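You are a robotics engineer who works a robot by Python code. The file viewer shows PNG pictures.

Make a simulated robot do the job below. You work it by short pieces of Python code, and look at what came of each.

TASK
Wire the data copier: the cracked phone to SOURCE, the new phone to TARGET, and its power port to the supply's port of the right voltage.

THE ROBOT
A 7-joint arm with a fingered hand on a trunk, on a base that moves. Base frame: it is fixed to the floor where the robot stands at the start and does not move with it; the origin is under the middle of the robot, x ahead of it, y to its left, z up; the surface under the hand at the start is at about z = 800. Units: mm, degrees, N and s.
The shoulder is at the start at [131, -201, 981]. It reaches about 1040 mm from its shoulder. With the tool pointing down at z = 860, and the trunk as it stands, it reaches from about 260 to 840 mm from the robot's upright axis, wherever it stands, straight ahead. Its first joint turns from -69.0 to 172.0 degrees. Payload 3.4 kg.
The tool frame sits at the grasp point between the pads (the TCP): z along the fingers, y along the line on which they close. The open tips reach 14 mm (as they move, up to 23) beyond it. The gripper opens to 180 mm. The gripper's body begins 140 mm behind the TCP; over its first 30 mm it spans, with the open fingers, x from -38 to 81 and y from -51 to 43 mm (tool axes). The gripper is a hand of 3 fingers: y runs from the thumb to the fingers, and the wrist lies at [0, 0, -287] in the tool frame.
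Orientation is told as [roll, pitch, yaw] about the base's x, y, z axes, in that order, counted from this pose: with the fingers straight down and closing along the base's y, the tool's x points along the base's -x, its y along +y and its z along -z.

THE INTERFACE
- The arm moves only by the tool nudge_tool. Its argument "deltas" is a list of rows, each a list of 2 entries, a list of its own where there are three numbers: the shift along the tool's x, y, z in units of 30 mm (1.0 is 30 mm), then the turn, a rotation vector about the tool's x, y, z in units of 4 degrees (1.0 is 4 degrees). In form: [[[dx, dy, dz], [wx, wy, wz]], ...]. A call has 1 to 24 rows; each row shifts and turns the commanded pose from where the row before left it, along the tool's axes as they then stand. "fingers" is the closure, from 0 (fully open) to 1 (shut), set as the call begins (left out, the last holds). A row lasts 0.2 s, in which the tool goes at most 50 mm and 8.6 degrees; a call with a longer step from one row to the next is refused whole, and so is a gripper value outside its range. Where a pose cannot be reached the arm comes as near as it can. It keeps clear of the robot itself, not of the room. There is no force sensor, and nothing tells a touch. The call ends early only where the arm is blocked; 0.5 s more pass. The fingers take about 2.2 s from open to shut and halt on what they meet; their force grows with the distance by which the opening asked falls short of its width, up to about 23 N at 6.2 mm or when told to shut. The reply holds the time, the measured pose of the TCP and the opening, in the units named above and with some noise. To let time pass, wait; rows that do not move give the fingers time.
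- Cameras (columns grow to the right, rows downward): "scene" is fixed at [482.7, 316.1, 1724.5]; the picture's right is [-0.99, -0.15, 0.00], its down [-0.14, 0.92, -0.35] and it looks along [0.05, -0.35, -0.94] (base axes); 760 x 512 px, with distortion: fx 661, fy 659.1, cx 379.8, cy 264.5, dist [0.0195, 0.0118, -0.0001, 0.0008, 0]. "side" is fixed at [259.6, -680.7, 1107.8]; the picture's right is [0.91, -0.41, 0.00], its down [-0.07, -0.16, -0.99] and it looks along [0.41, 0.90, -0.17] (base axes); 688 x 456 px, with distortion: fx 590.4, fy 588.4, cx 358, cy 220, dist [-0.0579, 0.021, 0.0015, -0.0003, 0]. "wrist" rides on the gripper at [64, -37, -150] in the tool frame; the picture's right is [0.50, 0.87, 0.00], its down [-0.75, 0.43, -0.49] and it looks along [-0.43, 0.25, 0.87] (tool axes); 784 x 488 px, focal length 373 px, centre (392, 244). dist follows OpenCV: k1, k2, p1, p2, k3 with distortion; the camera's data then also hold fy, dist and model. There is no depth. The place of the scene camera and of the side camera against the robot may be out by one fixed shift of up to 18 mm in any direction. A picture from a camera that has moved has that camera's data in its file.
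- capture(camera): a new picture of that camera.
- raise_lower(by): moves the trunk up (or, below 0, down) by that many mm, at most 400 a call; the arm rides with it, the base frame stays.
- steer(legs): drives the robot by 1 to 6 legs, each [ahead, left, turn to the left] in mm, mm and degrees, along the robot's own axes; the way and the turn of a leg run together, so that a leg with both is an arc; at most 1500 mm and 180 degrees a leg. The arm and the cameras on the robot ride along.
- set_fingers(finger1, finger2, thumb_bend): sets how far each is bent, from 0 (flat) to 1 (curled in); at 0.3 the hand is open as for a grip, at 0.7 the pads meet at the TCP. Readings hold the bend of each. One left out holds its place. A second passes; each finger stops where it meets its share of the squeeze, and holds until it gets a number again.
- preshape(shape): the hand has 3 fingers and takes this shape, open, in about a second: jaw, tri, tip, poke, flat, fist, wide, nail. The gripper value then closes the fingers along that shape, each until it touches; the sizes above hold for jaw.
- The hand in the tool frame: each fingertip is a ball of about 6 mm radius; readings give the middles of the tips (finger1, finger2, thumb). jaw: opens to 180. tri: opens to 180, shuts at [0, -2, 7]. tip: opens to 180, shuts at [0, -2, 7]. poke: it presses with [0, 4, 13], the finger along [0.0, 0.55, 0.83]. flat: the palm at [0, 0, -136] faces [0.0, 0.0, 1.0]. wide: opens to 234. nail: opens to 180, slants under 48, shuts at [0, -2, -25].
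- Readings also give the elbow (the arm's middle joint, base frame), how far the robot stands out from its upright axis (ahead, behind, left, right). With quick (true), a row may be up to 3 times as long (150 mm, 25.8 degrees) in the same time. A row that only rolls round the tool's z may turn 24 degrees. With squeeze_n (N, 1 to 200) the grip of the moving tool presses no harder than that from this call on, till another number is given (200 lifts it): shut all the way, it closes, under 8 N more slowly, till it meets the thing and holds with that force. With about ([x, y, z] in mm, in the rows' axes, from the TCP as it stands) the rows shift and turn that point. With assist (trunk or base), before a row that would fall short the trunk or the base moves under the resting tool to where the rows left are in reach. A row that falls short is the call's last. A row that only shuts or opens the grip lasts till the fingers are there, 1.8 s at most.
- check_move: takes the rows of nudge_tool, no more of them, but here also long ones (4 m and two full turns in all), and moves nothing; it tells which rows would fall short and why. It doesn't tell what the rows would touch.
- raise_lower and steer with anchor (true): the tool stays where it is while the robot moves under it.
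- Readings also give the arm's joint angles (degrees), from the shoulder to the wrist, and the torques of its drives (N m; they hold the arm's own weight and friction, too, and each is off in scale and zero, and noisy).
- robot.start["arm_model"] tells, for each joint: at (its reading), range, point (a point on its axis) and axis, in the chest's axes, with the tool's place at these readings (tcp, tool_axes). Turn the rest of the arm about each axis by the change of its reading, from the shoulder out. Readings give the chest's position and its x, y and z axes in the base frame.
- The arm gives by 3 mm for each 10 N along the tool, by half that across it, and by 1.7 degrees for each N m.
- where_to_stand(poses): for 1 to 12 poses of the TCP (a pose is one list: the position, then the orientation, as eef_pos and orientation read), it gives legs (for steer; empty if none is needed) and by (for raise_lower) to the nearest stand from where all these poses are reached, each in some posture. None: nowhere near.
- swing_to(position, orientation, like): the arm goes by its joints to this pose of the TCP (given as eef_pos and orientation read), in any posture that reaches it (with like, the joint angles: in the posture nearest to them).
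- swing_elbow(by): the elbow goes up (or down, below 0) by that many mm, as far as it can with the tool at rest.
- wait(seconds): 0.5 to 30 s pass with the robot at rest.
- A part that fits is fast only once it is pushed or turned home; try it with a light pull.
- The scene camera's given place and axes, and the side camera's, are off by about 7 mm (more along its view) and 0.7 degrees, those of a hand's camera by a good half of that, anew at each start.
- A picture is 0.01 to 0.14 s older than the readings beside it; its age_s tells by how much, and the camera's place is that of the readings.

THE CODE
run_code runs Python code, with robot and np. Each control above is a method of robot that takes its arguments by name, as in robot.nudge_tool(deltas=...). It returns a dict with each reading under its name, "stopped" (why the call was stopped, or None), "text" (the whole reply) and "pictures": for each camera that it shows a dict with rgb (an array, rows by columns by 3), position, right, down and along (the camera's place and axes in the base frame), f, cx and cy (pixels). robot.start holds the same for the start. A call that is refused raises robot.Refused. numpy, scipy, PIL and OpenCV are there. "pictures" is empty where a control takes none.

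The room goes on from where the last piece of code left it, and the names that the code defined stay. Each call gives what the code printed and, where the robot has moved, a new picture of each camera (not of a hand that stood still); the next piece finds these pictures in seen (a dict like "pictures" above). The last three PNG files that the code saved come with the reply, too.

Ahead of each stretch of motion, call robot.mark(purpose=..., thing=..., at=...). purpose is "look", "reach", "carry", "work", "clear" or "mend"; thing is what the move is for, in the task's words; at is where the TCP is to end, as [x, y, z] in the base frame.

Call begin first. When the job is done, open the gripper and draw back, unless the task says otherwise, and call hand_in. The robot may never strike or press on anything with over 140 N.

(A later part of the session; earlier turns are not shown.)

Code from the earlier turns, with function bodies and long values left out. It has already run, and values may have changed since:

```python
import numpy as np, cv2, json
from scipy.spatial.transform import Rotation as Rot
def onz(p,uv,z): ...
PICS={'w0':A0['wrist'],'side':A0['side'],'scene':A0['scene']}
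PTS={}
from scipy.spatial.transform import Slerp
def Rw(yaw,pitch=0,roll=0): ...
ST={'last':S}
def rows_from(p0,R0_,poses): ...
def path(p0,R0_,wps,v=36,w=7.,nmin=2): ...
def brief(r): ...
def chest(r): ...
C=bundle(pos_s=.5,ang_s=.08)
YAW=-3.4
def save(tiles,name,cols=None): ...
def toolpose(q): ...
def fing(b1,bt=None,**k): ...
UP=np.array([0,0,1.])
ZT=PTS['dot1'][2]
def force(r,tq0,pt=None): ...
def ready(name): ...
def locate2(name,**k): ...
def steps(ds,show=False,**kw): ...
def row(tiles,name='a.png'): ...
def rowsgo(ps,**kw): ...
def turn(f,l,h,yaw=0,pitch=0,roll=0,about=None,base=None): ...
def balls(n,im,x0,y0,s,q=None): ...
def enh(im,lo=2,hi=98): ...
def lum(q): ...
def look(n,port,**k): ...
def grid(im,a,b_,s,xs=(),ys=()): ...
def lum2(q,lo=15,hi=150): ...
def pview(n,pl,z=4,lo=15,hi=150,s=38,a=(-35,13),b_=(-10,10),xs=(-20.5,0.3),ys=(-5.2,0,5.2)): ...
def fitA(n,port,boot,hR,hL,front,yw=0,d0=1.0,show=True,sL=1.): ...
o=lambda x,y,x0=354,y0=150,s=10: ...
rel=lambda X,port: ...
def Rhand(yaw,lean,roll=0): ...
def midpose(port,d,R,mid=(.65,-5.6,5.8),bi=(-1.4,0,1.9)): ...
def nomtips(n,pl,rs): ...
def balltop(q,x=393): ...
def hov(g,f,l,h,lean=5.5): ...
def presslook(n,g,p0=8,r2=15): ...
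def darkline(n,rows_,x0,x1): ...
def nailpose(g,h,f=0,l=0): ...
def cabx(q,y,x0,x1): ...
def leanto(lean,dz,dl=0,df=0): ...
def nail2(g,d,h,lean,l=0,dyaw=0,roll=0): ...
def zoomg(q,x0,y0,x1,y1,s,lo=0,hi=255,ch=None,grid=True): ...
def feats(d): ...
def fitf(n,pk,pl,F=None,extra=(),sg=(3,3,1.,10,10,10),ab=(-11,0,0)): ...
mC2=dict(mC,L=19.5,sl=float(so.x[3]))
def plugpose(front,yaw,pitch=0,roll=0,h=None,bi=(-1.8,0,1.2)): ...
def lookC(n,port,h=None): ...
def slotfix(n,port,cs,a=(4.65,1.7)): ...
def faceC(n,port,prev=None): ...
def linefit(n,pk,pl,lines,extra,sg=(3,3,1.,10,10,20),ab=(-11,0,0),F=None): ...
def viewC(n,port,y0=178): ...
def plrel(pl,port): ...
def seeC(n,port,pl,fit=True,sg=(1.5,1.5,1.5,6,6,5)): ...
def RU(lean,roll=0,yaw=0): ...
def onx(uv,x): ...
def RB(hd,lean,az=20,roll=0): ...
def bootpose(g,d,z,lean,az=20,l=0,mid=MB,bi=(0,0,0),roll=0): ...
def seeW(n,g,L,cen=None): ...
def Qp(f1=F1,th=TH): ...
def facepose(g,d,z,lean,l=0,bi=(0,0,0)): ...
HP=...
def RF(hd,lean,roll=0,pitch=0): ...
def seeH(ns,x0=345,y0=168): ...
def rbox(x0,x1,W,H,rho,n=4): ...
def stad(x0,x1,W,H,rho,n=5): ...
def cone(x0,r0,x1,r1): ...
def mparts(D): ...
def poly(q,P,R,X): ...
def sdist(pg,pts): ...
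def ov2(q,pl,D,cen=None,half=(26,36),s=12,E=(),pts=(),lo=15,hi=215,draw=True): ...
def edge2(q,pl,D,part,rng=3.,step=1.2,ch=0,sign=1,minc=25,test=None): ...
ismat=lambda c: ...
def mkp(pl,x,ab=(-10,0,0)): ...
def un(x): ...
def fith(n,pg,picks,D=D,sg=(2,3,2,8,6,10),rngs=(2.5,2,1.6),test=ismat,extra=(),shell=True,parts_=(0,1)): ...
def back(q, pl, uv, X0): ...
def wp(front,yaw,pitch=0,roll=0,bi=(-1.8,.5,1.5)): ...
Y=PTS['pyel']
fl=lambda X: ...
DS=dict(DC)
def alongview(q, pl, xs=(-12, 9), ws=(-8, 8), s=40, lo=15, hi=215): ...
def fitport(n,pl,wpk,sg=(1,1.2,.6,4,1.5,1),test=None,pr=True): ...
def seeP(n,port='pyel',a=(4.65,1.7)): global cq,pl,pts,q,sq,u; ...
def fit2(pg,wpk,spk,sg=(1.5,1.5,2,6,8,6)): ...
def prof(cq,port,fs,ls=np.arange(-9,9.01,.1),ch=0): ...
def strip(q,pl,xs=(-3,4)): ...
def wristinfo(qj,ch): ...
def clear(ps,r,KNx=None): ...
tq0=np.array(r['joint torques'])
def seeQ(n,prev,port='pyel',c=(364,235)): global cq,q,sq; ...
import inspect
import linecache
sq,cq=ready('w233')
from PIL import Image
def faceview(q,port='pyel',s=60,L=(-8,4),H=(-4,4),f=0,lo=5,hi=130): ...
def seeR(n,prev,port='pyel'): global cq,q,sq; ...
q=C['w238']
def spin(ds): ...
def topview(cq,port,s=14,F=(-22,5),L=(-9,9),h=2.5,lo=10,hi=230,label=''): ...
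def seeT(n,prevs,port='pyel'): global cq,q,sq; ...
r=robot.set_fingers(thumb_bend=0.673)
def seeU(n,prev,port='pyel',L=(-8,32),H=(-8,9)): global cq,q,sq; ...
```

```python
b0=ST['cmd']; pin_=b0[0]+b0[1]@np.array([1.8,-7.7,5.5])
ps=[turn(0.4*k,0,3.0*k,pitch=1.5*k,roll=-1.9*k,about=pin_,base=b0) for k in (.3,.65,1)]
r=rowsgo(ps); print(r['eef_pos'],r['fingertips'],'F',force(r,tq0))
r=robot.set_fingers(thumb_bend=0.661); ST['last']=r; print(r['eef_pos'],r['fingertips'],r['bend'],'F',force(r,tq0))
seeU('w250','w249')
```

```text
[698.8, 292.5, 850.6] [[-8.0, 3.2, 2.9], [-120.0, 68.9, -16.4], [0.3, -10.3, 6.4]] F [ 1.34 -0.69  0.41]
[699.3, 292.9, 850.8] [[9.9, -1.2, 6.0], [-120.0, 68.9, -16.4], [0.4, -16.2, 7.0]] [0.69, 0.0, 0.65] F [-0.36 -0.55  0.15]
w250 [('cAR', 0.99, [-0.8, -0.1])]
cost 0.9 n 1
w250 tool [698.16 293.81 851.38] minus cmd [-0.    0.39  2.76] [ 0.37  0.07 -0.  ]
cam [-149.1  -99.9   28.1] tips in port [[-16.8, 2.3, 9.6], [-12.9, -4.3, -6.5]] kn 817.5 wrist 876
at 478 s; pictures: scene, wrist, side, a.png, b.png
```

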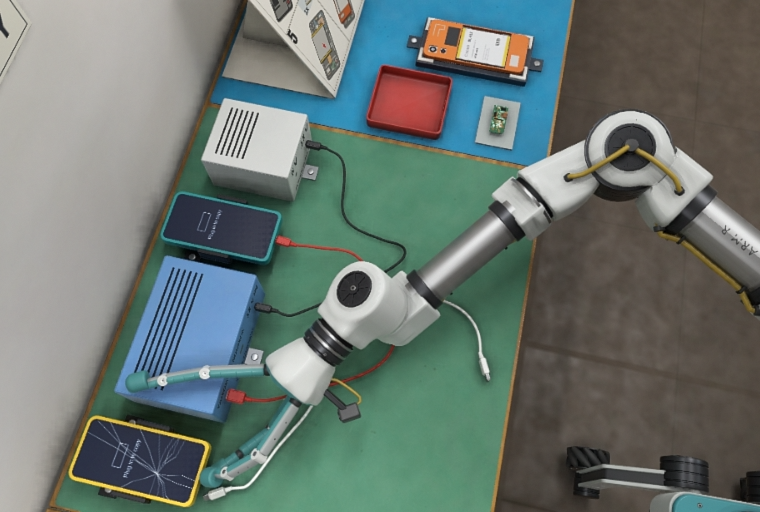

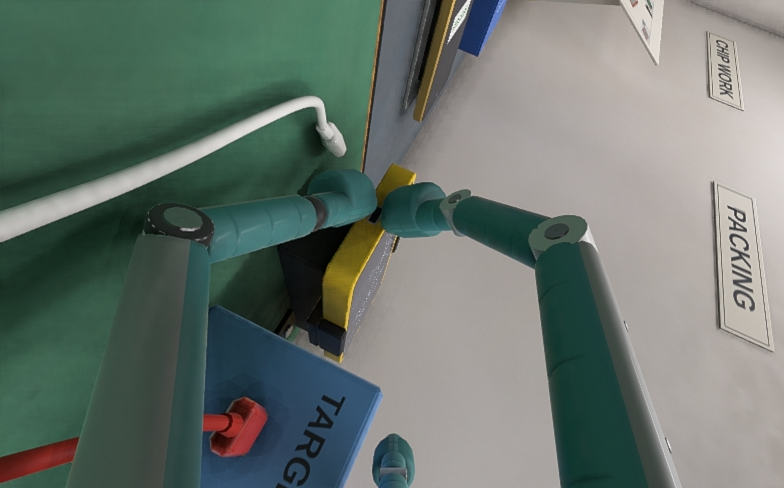

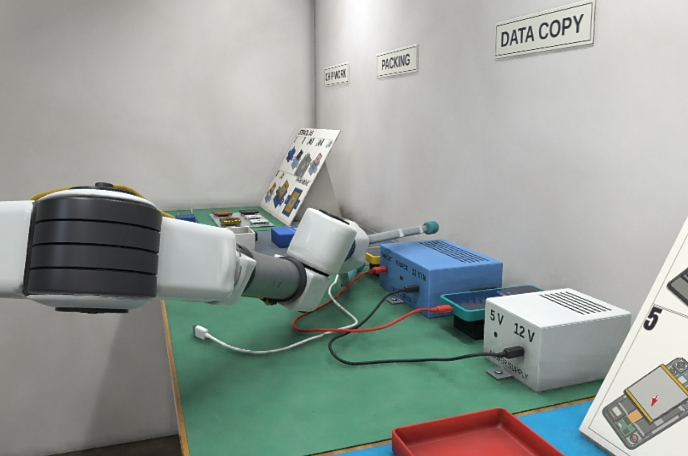

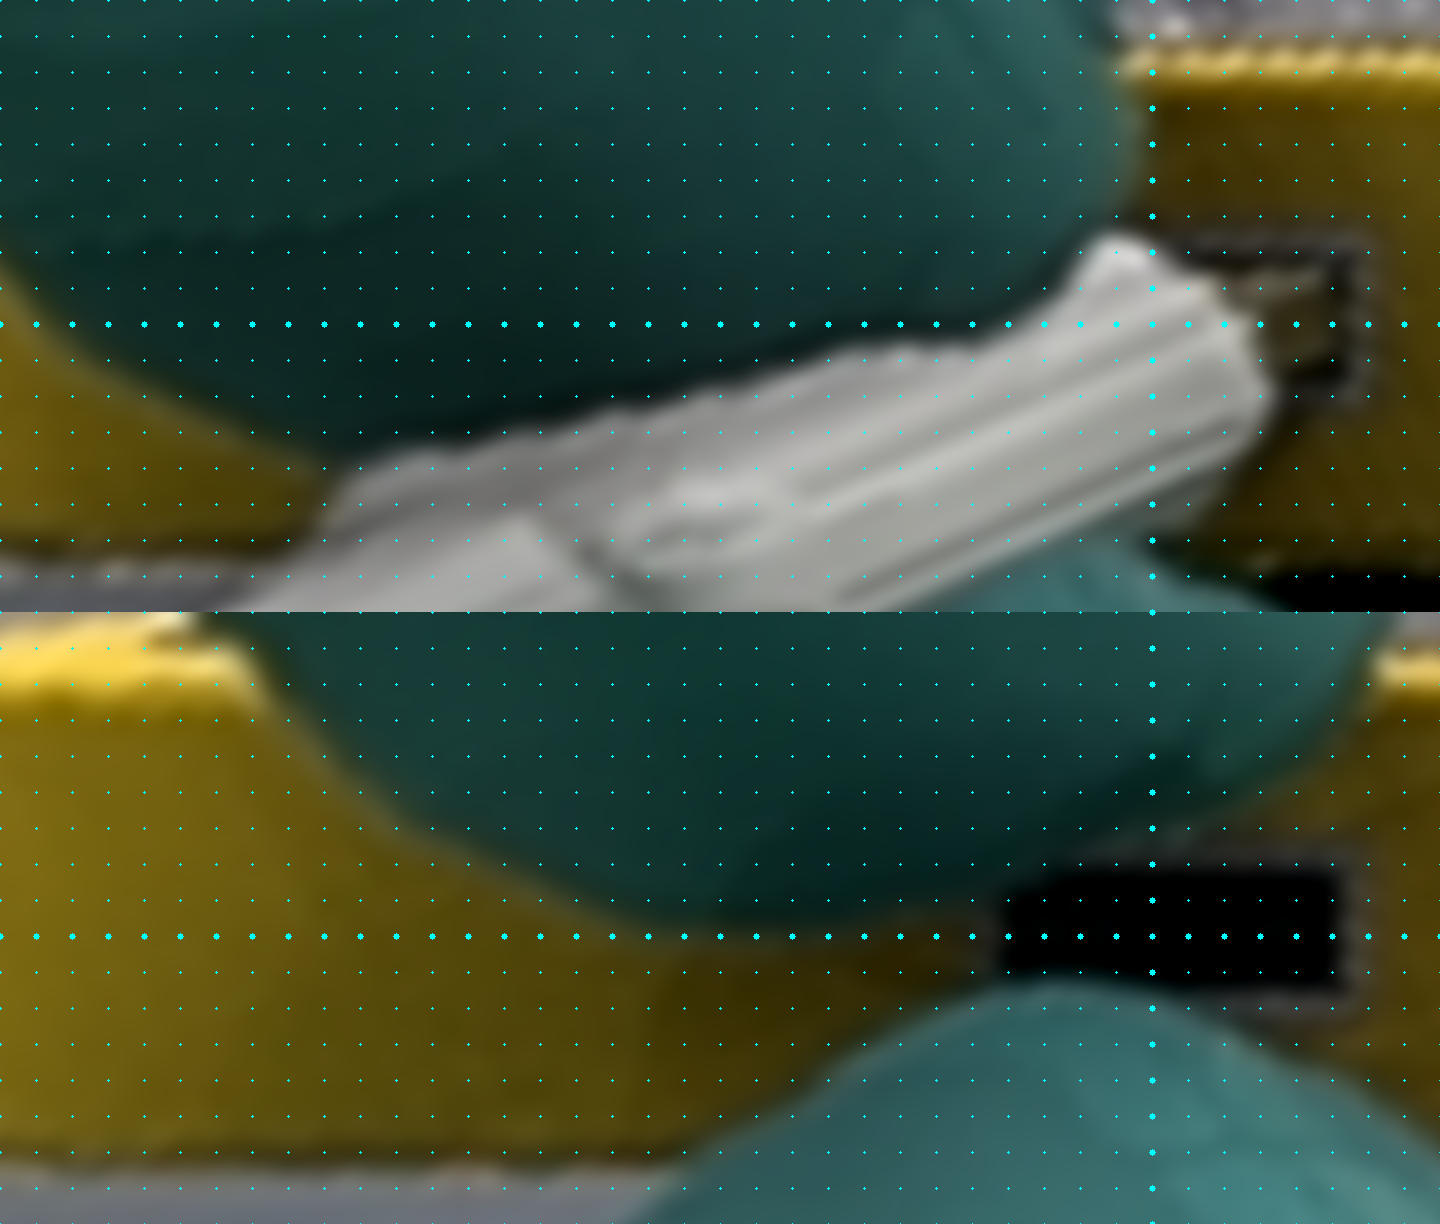

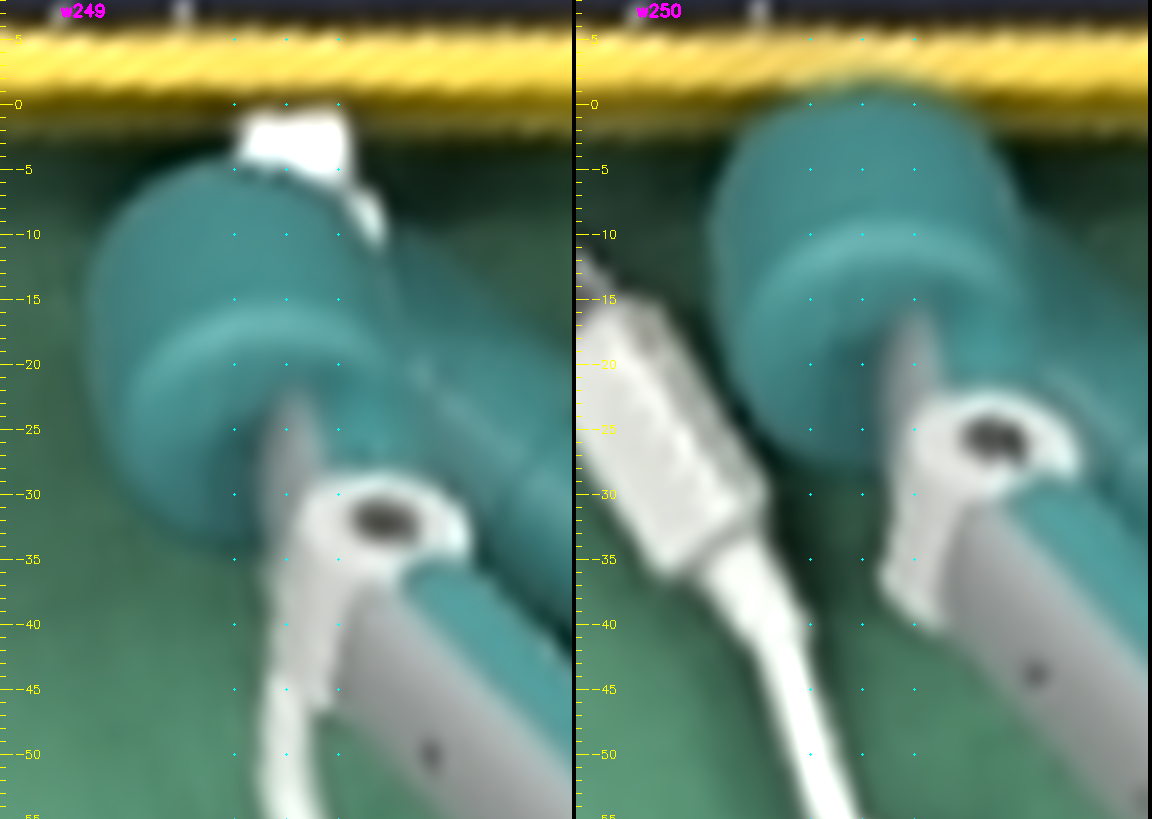

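```python
row([zoomg(cq,190,470,260,512,14,15,255),zoomg(q,300,90,370,170,11,10,230)])
Image.fromarray(cv2.resize(cq['rgb'][250:512,150:520],None,fx=5,fy=5,interpolation=cv2.INTER_CUBIC)).save('b.png')
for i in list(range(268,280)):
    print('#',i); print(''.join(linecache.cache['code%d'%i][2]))
```

```text
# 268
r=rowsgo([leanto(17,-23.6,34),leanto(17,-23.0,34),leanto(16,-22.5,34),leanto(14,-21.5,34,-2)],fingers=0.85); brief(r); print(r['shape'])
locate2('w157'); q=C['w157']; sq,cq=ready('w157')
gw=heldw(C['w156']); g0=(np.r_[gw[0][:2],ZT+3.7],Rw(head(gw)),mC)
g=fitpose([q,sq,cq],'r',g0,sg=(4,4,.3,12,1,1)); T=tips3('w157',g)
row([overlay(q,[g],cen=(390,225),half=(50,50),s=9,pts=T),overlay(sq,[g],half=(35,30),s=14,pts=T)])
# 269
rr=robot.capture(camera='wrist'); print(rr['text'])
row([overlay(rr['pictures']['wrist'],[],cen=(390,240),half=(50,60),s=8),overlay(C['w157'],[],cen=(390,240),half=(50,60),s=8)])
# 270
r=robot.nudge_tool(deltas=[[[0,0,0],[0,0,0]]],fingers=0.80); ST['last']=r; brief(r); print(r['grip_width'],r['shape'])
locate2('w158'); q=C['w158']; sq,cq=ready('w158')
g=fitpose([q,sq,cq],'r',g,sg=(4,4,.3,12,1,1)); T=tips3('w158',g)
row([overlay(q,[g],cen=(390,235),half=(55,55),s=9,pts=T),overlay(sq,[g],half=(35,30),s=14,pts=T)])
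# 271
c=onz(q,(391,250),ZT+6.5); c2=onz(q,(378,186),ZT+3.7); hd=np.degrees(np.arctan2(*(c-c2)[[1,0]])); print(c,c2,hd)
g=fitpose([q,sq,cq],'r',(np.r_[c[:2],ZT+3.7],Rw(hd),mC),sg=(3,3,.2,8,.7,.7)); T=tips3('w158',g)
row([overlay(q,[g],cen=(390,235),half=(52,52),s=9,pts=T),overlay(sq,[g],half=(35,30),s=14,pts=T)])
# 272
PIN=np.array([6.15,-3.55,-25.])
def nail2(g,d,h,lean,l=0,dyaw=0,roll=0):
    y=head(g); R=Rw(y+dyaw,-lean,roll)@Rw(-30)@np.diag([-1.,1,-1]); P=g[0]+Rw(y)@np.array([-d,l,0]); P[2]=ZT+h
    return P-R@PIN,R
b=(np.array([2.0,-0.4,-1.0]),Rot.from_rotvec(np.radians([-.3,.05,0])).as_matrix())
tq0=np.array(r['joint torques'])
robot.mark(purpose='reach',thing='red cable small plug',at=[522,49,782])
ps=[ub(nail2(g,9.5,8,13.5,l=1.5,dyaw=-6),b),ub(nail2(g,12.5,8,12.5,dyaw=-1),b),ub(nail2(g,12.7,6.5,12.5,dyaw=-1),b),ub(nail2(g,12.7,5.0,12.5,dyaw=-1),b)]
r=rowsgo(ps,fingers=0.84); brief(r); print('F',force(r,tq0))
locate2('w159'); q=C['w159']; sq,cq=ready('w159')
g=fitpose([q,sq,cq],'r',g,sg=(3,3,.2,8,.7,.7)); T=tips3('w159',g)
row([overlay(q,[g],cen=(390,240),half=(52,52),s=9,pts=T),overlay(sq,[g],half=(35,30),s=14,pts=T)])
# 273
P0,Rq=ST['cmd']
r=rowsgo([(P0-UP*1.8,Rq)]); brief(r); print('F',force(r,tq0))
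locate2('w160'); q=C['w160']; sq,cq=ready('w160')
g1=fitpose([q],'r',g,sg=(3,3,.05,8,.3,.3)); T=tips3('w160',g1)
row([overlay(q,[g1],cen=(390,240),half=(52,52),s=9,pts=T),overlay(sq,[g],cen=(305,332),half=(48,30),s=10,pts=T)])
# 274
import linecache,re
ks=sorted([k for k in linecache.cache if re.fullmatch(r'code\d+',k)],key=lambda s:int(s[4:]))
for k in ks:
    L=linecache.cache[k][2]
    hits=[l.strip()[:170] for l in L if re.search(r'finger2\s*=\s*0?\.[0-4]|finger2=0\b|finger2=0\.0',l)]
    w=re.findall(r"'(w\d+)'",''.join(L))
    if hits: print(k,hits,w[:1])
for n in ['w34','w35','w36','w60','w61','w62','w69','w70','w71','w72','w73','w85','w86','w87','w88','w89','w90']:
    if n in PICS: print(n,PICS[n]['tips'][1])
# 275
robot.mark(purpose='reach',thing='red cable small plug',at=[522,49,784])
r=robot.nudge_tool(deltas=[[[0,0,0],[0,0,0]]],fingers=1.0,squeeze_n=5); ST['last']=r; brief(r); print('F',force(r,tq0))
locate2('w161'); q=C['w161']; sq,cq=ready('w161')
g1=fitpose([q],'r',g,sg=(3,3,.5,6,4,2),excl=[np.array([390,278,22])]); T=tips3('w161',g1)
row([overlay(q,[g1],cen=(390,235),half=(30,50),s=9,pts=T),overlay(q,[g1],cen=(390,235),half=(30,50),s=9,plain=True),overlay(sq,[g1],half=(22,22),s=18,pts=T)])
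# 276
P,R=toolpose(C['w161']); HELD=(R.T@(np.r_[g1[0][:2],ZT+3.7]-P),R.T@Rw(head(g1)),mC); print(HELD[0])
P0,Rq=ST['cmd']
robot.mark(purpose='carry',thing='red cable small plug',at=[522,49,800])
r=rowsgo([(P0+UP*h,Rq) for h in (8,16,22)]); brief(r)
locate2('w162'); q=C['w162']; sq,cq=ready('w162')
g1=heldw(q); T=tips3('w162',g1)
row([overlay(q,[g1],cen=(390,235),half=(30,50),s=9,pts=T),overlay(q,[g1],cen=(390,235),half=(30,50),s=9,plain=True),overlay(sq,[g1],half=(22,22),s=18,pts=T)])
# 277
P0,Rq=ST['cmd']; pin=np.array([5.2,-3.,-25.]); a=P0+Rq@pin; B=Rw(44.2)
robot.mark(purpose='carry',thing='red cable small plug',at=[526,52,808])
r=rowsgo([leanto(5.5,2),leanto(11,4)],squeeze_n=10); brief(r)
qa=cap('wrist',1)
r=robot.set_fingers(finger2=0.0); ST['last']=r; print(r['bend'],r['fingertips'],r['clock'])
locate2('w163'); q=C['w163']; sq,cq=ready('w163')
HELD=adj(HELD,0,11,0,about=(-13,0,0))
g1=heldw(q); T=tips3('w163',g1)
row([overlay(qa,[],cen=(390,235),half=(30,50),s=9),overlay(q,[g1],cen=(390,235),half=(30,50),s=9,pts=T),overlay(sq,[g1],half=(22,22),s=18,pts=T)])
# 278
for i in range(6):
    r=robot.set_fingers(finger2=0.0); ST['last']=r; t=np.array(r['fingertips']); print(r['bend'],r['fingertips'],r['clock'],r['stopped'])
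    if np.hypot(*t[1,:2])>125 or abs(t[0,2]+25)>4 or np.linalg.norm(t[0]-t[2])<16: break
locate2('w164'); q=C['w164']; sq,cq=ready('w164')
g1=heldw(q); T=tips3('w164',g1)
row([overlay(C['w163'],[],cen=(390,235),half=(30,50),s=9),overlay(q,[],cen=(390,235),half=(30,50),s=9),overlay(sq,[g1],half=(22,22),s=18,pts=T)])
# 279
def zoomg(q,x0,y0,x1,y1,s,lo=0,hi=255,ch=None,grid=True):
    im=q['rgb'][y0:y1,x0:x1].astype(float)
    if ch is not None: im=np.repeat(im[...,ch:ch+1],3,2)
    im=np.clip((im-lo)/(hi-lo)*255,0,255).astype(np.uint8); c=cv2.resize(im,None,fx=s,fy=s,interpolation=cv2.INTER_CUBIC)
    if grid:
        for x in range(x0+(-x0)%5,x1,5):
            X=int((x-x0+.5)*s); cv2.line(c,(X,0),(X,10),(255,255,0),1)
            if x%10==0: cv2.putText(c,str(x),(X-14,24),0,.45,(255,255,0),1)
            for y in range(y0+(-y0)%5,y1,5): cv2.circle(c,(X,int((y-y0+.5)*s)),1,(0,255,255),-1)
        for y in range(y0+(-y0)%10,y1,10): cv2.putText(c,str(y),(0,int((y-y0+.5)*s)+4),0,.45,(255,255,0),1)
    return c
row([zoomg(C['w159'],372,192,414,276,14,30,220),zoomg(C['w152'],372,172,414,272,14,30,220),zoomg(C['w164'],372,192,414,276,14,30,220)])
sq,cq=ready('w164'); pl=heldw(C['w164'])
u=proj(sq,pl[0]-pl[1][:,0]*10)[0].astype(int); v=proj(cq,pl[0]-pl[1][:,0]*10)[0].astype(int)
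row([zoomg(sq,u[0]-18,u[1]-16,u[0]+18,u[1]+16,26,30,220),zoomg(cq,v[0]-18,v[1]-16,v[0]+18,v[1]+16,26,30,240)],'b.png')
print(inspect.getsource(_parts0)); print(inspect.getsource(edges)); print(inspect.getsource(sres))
at 478 s; pictures: a.png, b.png
```

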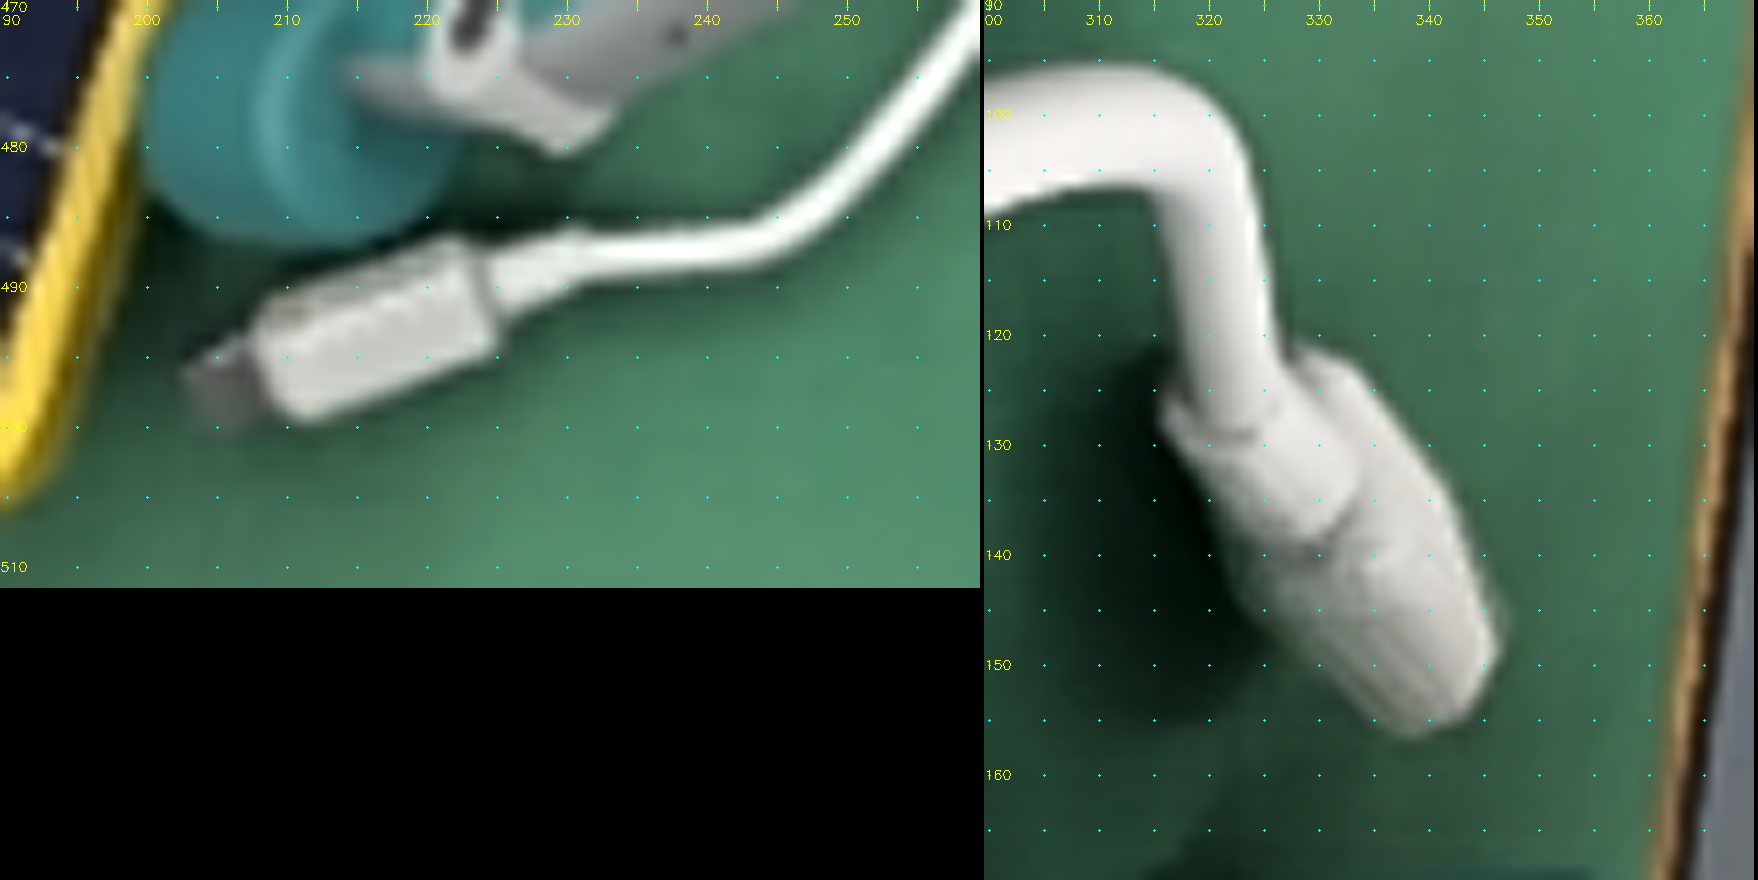

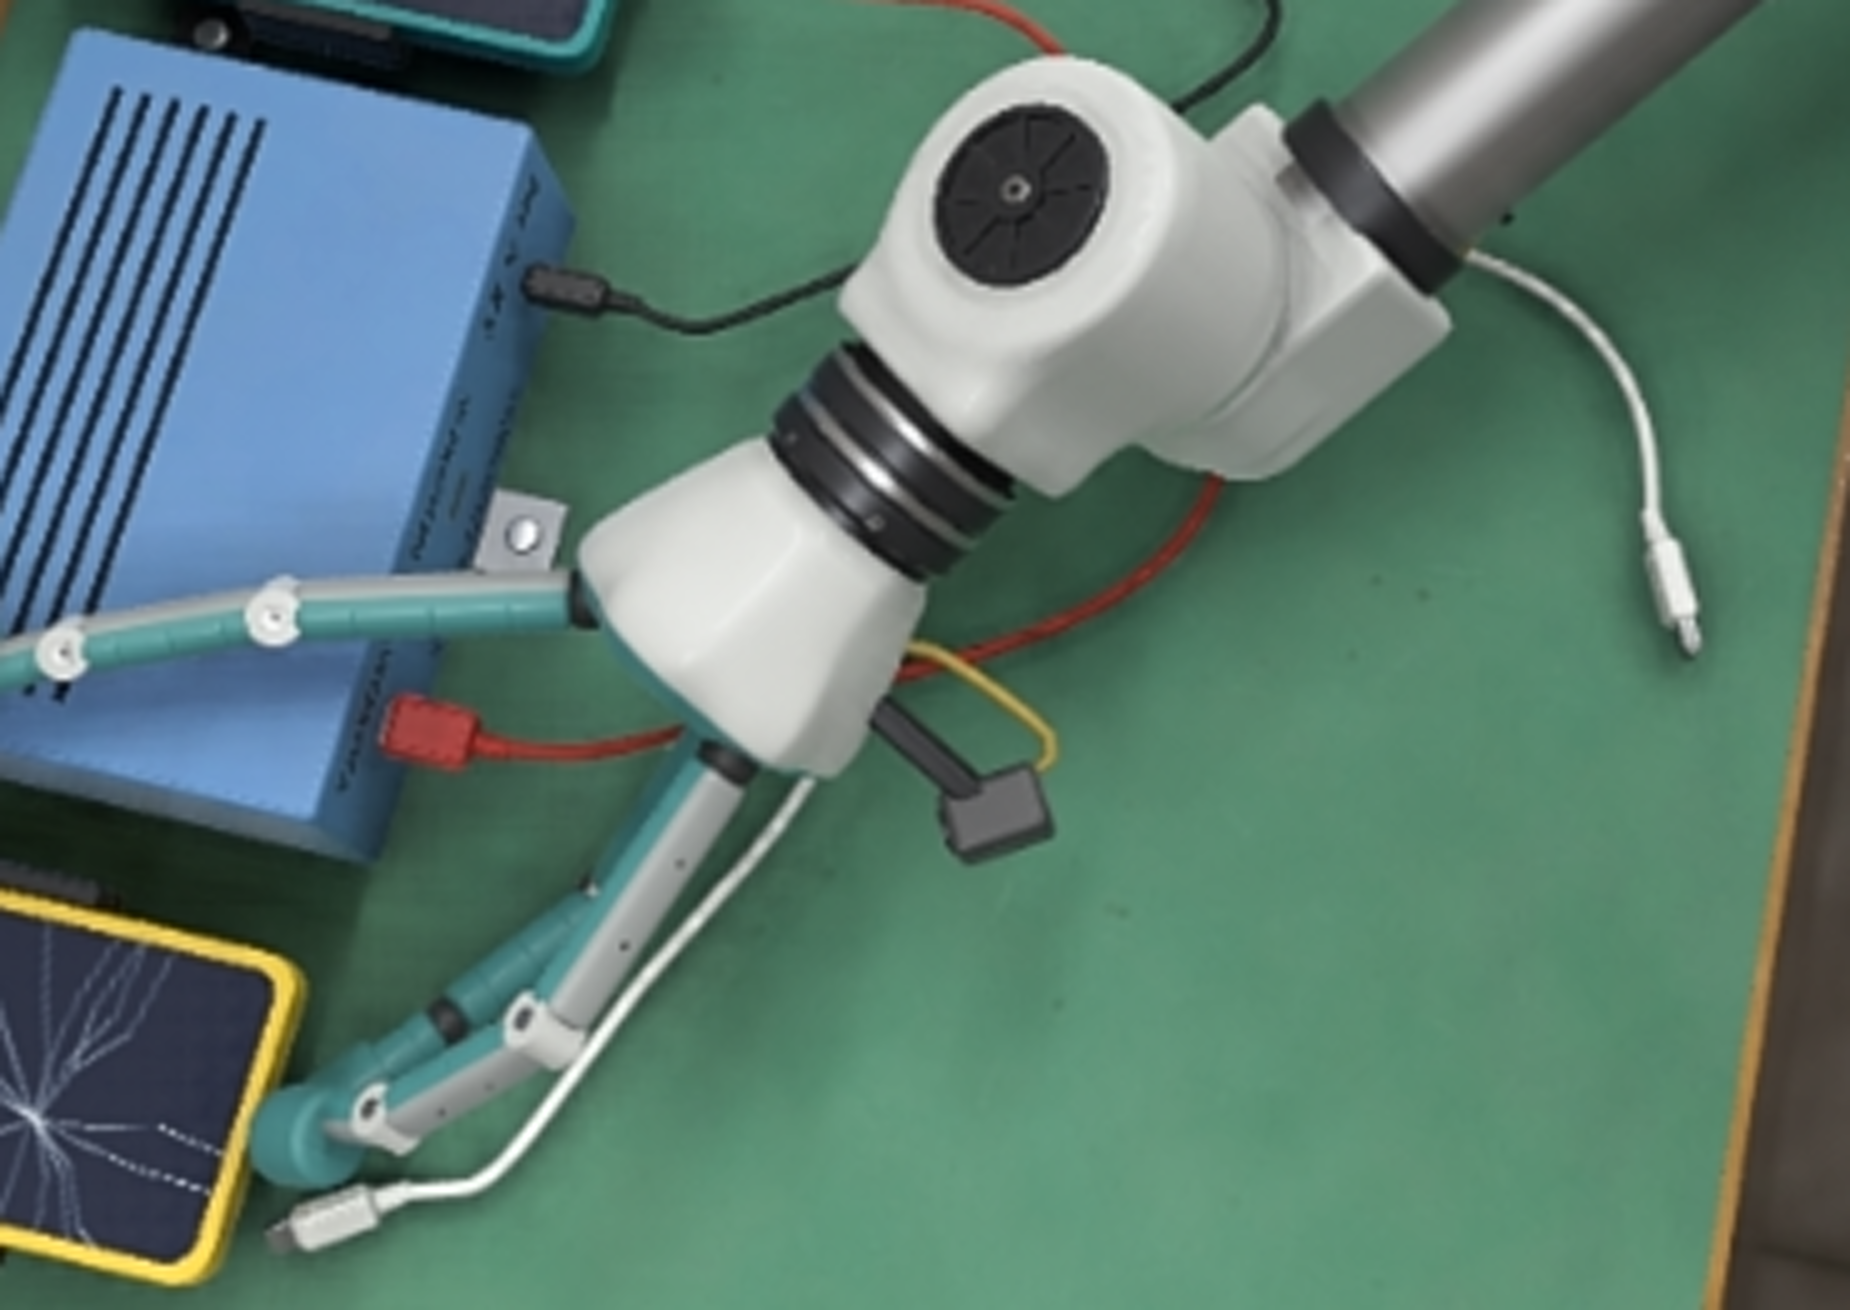

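```python
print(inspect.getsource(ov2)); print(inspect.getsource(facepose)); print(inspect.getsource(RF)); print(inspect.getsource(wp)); print(HP)
a=onz(cq,(208.8,495.5),ZT+5.5); b=onz(cq,(223.5,490.2),ZT+5.5); hd=np.degrees(np.arctan2(*(a-b)[[1,0]])); print(a,b,hd)
tiles=[]
for ro in (0,-35,35):
    pg=(a-Rw(hd)[:,0]*1.25,Rw(hd,0,ro),mC2)
    tiles.append(ov2(q,pg,DS,cen=(331,139),half=(22,24),s=12,hi=230))
row(tiles)
row([ov2(cq,pg,DS,cen=(217,493),half=(18,11),s=30,hi=255)],'b.png')
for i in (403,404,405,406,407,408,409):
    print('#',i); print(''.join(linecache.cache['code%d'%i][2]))
```

```text
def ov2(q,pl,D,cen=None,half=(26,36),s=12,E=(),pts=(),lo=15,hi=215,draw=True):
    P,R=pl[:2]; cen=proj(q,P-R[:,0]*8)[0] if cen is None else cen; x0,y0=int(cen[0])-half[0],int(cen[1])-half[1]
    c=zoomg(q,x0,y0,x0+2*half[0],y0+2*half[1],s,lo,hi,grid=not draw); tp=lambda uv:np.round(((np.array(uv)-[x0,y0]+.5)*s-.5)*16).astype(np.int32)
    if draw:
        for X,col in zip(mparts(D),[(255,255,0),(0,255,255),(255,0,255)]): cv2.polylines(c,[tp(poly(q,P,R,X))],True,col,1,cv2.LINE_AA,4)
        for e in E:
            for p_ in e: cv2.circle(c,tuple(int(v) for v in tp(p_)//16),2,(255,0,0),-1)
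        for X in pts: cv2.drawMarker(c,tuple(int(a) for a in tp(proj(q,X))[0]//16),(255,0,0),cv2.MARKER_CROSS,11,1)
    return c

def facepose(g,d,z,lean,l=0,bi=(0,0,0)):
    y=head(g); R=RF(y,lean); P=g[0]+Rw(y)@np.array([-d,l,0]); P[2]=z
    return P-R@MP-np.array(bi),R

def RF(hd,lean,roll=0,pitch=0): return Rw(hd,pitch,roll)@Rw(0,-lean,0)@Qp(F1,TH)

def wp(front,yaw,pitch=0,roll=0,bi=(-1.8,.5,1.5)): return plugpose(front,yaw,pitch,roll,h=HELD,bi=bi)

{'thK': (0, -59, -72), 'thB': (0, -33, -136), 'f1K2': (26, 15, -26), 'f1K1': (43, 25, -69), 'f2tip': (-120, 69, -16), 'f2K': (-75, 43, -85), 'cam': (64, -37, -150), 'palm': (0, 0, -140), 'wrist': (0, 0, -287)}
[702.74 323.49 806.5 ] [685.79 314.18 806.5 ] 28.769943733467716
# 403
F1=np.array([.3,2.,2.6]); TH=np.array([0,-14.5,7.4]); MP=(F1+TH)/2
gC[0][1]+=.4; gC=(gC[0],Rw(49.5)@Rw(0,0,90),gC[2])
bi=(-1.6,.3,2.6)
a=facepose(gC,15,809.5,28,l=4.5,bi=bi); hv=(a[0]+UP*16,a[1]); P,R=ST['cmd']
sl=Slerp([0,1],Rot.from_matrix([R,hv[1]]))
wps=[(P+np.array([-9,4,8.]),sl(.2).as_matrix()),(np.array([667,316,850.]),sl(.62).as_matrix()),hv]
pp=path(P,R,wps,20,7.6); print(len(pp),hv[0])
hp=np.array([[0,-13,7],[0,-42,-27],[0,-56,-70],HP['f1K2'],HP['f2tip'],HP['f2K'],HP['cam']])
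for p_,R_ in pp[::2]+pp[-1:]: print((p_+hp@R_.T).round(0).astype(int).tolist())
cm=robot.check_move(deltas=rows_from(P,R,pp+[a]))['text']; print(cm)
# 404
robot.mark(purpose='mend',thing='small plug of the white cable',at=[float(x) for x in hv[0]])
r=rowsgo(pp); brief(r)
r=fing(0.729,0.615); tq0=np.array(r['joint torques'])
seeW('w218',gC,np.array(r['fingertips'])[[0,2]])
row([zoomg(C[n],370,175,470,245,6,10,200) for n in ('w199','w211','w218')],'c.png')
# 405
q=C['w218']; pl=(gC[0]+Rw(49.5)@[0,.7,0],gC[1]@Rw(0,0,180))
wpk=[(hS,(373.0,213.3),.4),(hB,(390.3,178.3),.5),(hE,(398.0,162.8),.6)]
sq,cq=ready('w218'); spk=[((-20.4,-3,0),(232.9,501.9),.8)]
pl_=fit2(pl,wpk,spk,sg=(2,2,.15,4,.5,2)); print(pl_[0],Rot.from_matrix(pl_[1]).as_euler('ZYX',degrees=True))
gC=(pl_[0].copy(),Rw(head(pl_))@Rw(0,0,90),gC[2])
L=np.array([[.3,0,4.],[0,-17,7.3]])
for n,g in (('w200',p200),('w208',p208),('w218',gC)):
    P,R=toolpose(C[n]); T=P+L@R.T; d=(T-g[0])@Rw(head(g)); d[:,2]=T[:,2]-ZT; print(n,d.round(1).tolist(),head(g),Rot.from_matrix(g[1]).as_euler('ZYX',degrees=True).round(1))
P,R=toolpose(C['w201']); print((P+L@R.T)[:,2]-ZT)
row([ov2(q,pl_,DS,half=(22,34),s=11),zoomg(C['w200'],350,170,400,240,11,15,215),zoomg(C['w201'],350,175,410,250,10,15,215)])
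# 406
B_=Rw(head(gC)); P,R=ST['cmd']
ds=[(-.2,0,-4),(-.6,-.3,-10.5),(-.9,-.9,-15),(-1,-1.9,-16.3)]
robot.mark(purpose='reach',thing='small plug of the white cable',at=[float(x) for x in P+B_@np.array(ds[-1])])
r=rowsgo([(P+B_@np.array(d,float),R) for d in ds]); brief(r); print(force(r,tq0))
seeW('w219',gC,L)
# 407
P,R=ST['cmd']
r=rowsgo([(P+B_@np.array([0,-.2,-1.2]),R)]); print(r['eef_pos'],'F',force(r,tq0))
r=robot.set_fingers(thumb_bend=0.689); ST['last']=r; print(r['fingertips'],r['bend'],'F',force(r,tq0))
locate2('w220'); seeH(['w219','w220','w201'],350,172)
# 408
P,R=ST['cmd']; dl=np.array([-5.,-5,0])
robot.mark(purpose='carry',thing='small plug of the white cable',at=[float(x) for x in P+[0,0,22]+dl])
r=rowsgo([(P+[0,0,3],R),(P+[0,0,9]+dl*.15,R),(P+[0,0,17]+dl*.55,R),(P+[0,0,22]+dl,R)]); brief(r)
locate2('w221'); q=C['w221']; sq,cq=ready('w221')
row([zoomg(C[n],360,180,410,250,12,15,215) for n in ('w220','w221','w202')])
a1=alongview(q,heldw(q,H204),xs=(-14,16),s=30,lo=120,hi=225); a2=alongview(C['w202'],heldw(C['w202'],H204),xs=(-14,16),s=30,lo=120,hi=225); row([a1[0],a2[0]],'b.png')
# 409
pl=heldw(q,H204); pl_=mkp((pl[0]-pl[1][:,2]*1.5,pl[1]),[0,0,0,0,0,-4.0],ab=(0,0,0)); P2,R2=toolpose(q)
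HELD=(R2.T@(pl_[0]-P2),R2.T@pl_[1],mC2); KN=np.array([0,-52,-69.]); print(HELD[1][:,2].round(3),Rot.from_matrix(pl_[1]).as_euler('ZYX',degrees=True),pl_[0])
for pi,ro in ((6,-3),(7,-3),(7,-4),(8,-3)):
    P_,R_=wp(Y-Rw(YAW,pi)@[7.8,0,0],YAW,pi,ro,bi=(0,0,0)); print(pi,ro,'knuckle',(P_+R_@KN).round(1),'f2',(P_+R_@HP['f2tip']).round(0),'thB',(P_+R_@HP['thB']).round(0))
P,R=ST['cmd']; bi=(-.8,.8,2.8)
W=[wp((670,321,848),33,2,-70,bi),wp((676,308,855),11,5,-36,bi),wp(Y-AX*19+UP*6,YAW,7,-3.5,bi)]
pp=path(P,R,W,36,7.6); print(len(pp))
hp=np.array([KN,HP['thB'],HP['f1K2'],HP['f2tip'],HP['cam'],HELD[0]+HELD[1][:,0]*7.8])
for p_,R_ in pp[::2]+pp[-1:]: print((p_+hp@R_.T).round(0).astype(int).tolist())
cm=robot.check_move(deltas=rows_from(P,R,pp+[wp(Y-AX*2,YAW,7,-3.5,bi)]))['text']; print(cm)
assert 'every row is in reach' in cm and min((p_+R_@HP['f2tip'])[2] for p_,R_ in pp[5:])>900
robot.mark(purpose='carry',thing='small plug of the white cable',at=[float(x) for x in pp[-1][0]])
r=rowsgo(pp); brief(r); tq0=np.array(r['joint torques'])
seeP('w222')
at 478 s; pictures: a.png, b.png
```

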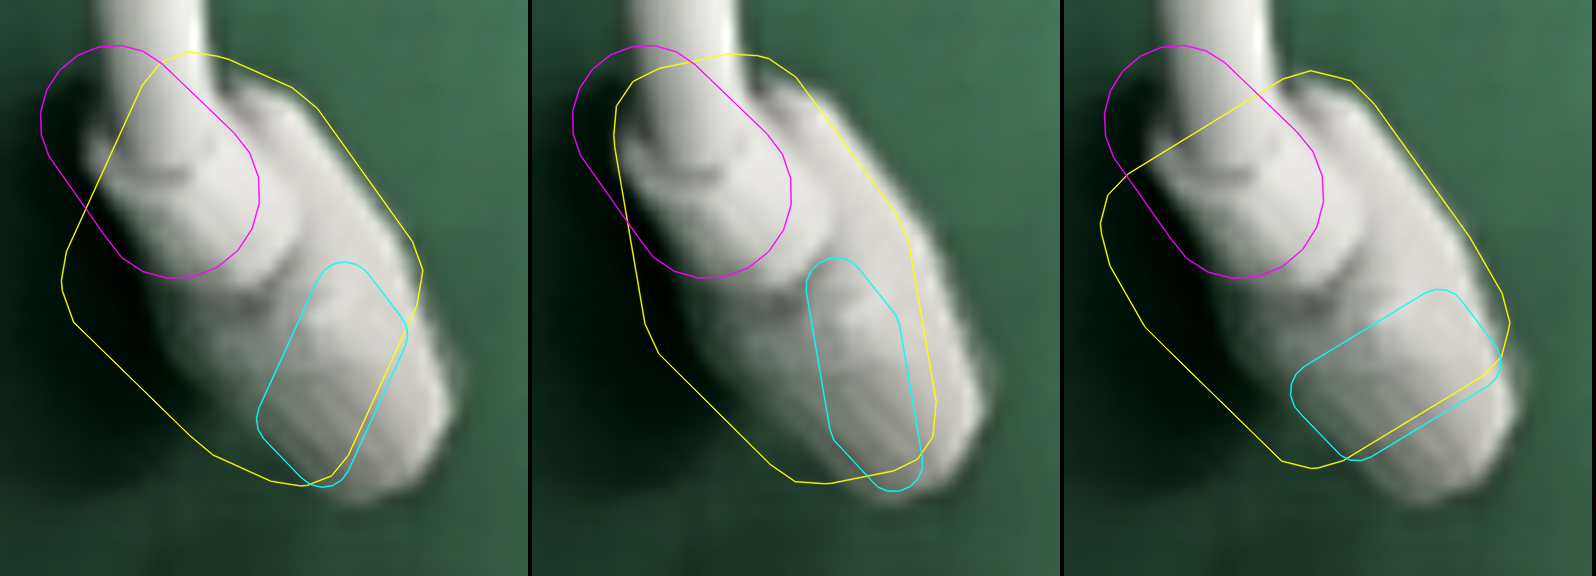

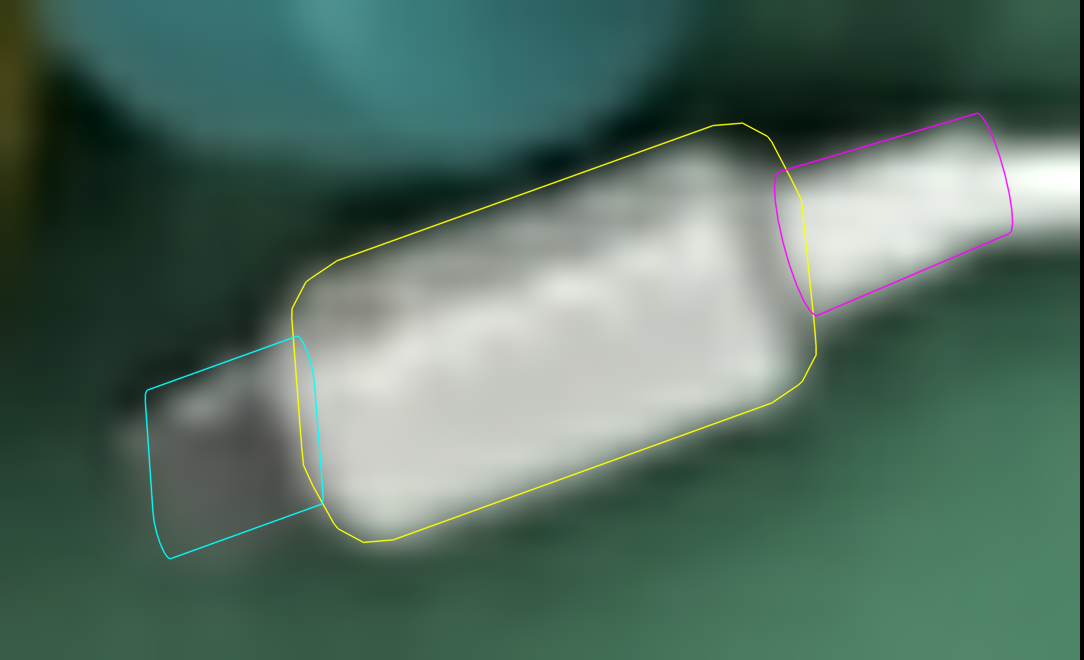

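```python
a=onz(cq,(208.5,495.9),807.3); b=onz(cq,(223.3,490.5),807.3); hd=np.degrees(np.arctan2(*(a-b)[[1,0]]))
gC=(a-Rw(hd)[:,0]*1.25,Rw(hd,0,-40),mC2); print(gC[0],hd)
bi=(-1.6,.3,2.6)
ap=facepose(gC,15.5,809.0,30,l=6.2,bi=bi); hv=(ap[0]+UP*16-Rw(hd)[:,0]*3,ap[1]); P,R=ST['cmd']
sl=Slerp([0,1],Rot.from_matrix([R,hv[1]]))
wps=[(P+np.array([-12,1,6.]),sl(.14).as_matrix()),(np.array([675,310,848.]),sl(.6).as_matrix()),hv]
pp=path(P,R,wps,20,7.6); print(len(pp),hv[0])
hp=np.array([[0,-13,7],[0,-42,-27],[0,-56,-70],HP['f1K2'],HP['f2tip'],HP['f2K'],HP['cam']])
for p_,R_ in pp: print((p_+hp@R_.T).round(0).astype(int).tolist())
hp=np.array([[0,-27,7],[0,-52,-23],[0,-65,-70],[0,0,3]]); print((ap[0]+bi+hp@ap[1].T).round(0).tolist())
cm=robot.check_move(deltas=rows_from(P,R,pp+[ap]))['text']; print(cm); print([c_[1] for c_ in clear(pp,ST['last'])])
```

```text
[701.71 323.4  807.3 ] 28.98879909008297
16 [679.4  325.4  825.18]
[[696, 297, 836], [669, 265, 819], [642, 229, 819], [665, 291, 875], [801, 221, 905], [721, 189, 907], [553, 208, 869]]
[[691, 296, 838], [666, 262, 824], [639, 225, 826], [660, 293, 878], [797, 230, 916], [717, 196, 919], [550, 206, 876]]
[[687, 295, 840], [663, 259, 828], [638, 221, 834], [654, 295, 879], [793, 242, 927], [715, 206, 932], [548, 204, 884]]
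[[684, 294, 840], [663, 256, 832], [639, 219, 841], [651, 298, 877], [790, 257, 935], [713, 218, 942], [548, 203, 890]]
[[682, 295, 839], [662, 255, 835], [640, 218, 848], [647, 301, 875], [786, 273, 941], [711, 232, 951], [549, 204, 897]]
[[681, 296, 839], [663, 255, 839], [641, 219, 856], [645, 304, 873], [782, 290, 945], [708, 247, 958], [549, 207, 903]]
[[680, 297, 838], [663, 256, 843], [643, 221, 863], [642, 308, 870], [778, 308, 948], [705, 263, 963], [550, 210, 908]]
[[679, 299, 838], [664, 258, 846], [645, 224, 870], [640, 312, 867], [773, 326, 948], [702, 280, 966], [550, 215, 914]]
[[679, 300, 837], [666, 260, 850], [647, 229, 877], [639, 315, 864], [769, 344, 946], [699, 298, 967], [552, 220, 919]]
[[680, 302, 837], [667, 263, 854], [649, 234, 883], [638, 318, 861], [764, 361, 942], [696, 315, 966], [553, 226, 923]]
[[681, 304, 835], [669, 266, 856], [651, 240, 888], [638, 320, 856], [759, 378, 935], [692, 332, 963], [554, 233, 926]]
[[682, 306, 833], [671, 270, 858], [653, 247, 892], [638, 323, 851], [754, 394, 926], [688, 348, 957], [556, 240, 928]]
[[683, 308, 830], [673, 275, 858], [655, 255, 895], [638, 325, 844], [749, 409, 914], [684, 365, 948], [557, 249, 929]]
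[[685, 310, 826], [676, 280, 858], [657, 264, 896], [639, 327, 838], [744, 423, 900], [680, 380, 938], [558, 257, 928]]
[[687, 312, 824], [677, 285, 858], [658, 271, 896], [640, 328, 833], [741, 433, 889], [677, 391, 928], [559, 264, 927]]
[[688, 313, 822], [678, 287, 857], [659, 275, 896], [640, 329, 830], [739, 437, 883], [675, 396, 924], [559, 267, 926]]
[[693.0, 302.0, 812.0], [685.0, 280.0, 843.0], [663.0, 268.0, 885.0], [682.0, 327.0, 809.0]]
every row is in reach
fingertips at the last pose, as now bent (base frame): [[684.0, 327.0, 808.0], [742.0, 438.0, 870.0], [690.0, 313.0, 809.0]]
[[507.0, 70.0, 884.0], [509.0, 67.0, 902.0], [514.0, 66.0, 925.0], [520.0, 68.0, 946.0], [525.0, 74.0, 967.0], [529.0, 83.0, 988.0], [533.0, 96.0, 1007.0], [536.0, 111.0, 1026.0], [539.0, 128.0, 1042.0], [540.0, 148.0, 1057.0], [541.0, 169.0, 1068.0], [541.0, 192.0, 1077.0], [539.0, 216.0, 1082.0], [537.0, 241.0, 1084.0], [536.0, 260.0, 1084.0], [535.0, 269.0, 1083.0]]
at 478 s; pictures: scene, wrist, side
```

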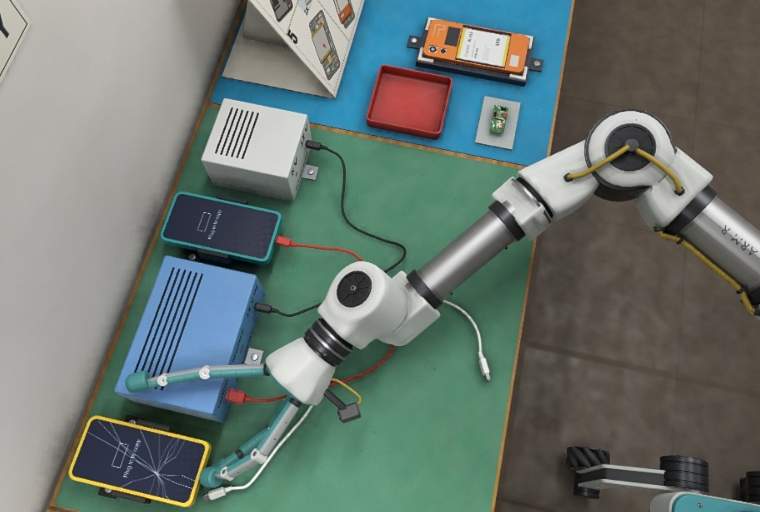

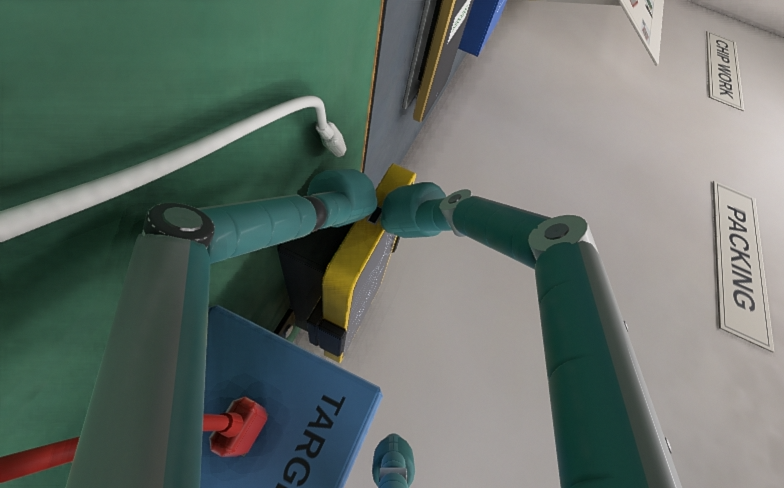

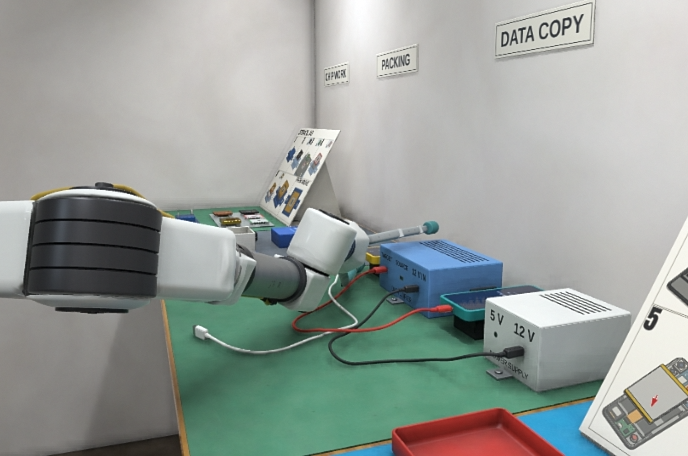

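```python
ap=facepose(gC,15.5,809.0,29,l=6.2,bi=bi); hv=(ap[0]+UP*15-Rw(hd)[:,0]*2,ap[1]); P,R=ST['cmd']
sl=Slerp([0,1],Rot.from_matrix([R,hv[1]]))
wps=[(P+np.array([-12,1,6.]),sl(.14).as_matrix()),(np.array([675,310,848.]),sl(.6).as_matrix()),hv]
pp=path(P,R,wps,20,7.6)
robot.mark(purpose='mend',thing='small plug of the white cable',at=[float(x) for x in hv[0]])
r=rowsgo(pp); brief(r)
r=fing(0.729,0.612); tq0=np.array(r['joint torques'])
seeW('w251',gC,np.array(r['fingertips'])[[0,2]])
row([ov2(C['w251'],gC,DS,half=(26,38),s=12,hi=230),ov2(C['w251'],gC,DS,half=(26,38),s=12,hi=230,draw=False)],'c.png')
```

```text
{'stopped': None, 'clock': 481.4, 'eef_pos': [680.1, 325.8, 825.7], 'orientation': [-15.2, -29.3, 27.6], 'bend': [0.72, 0.0, 0.65], 'fingertips': [[-0.5, 0.1, 3.5], [-120.0, 68.9, -16.4], [0.6, -14.8, 7.0]], 'joint angles': [152.7, -0.9, -145.0, 63.4, -52.6, 47.1, 112.5], 'joint torques': [25.0, 3.83, 4.34, -8.02, 0.38, -0.24, -0.1], 'elbow': [258.8, 107.9, 1181.3]}
bend [0.72, 0.0, 0.61] tips [[-0.5, 0.1, 3.5], [0.4, -26.4, 7.9]] centres 26.88 tq [25.4, 3.17, 4.27, -8.35, 0.32, -0.2, -0.03] None
w251 [('cAR', 0.99, [0.1, 0.8])]
cost 0.6 n 1
w251 tool [679.52 325.41 825.73] minus cmd [-0.8  -0.5   1.52] [ 0.44  0.27 -0.15]
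tips (fwd,left,height) [[-16.4, 11.6, 22.0], [-19.2, -15.0, 23.9]]
at 482 s; pictures: scene, wrist, side, a.png, b.png, c.png
```

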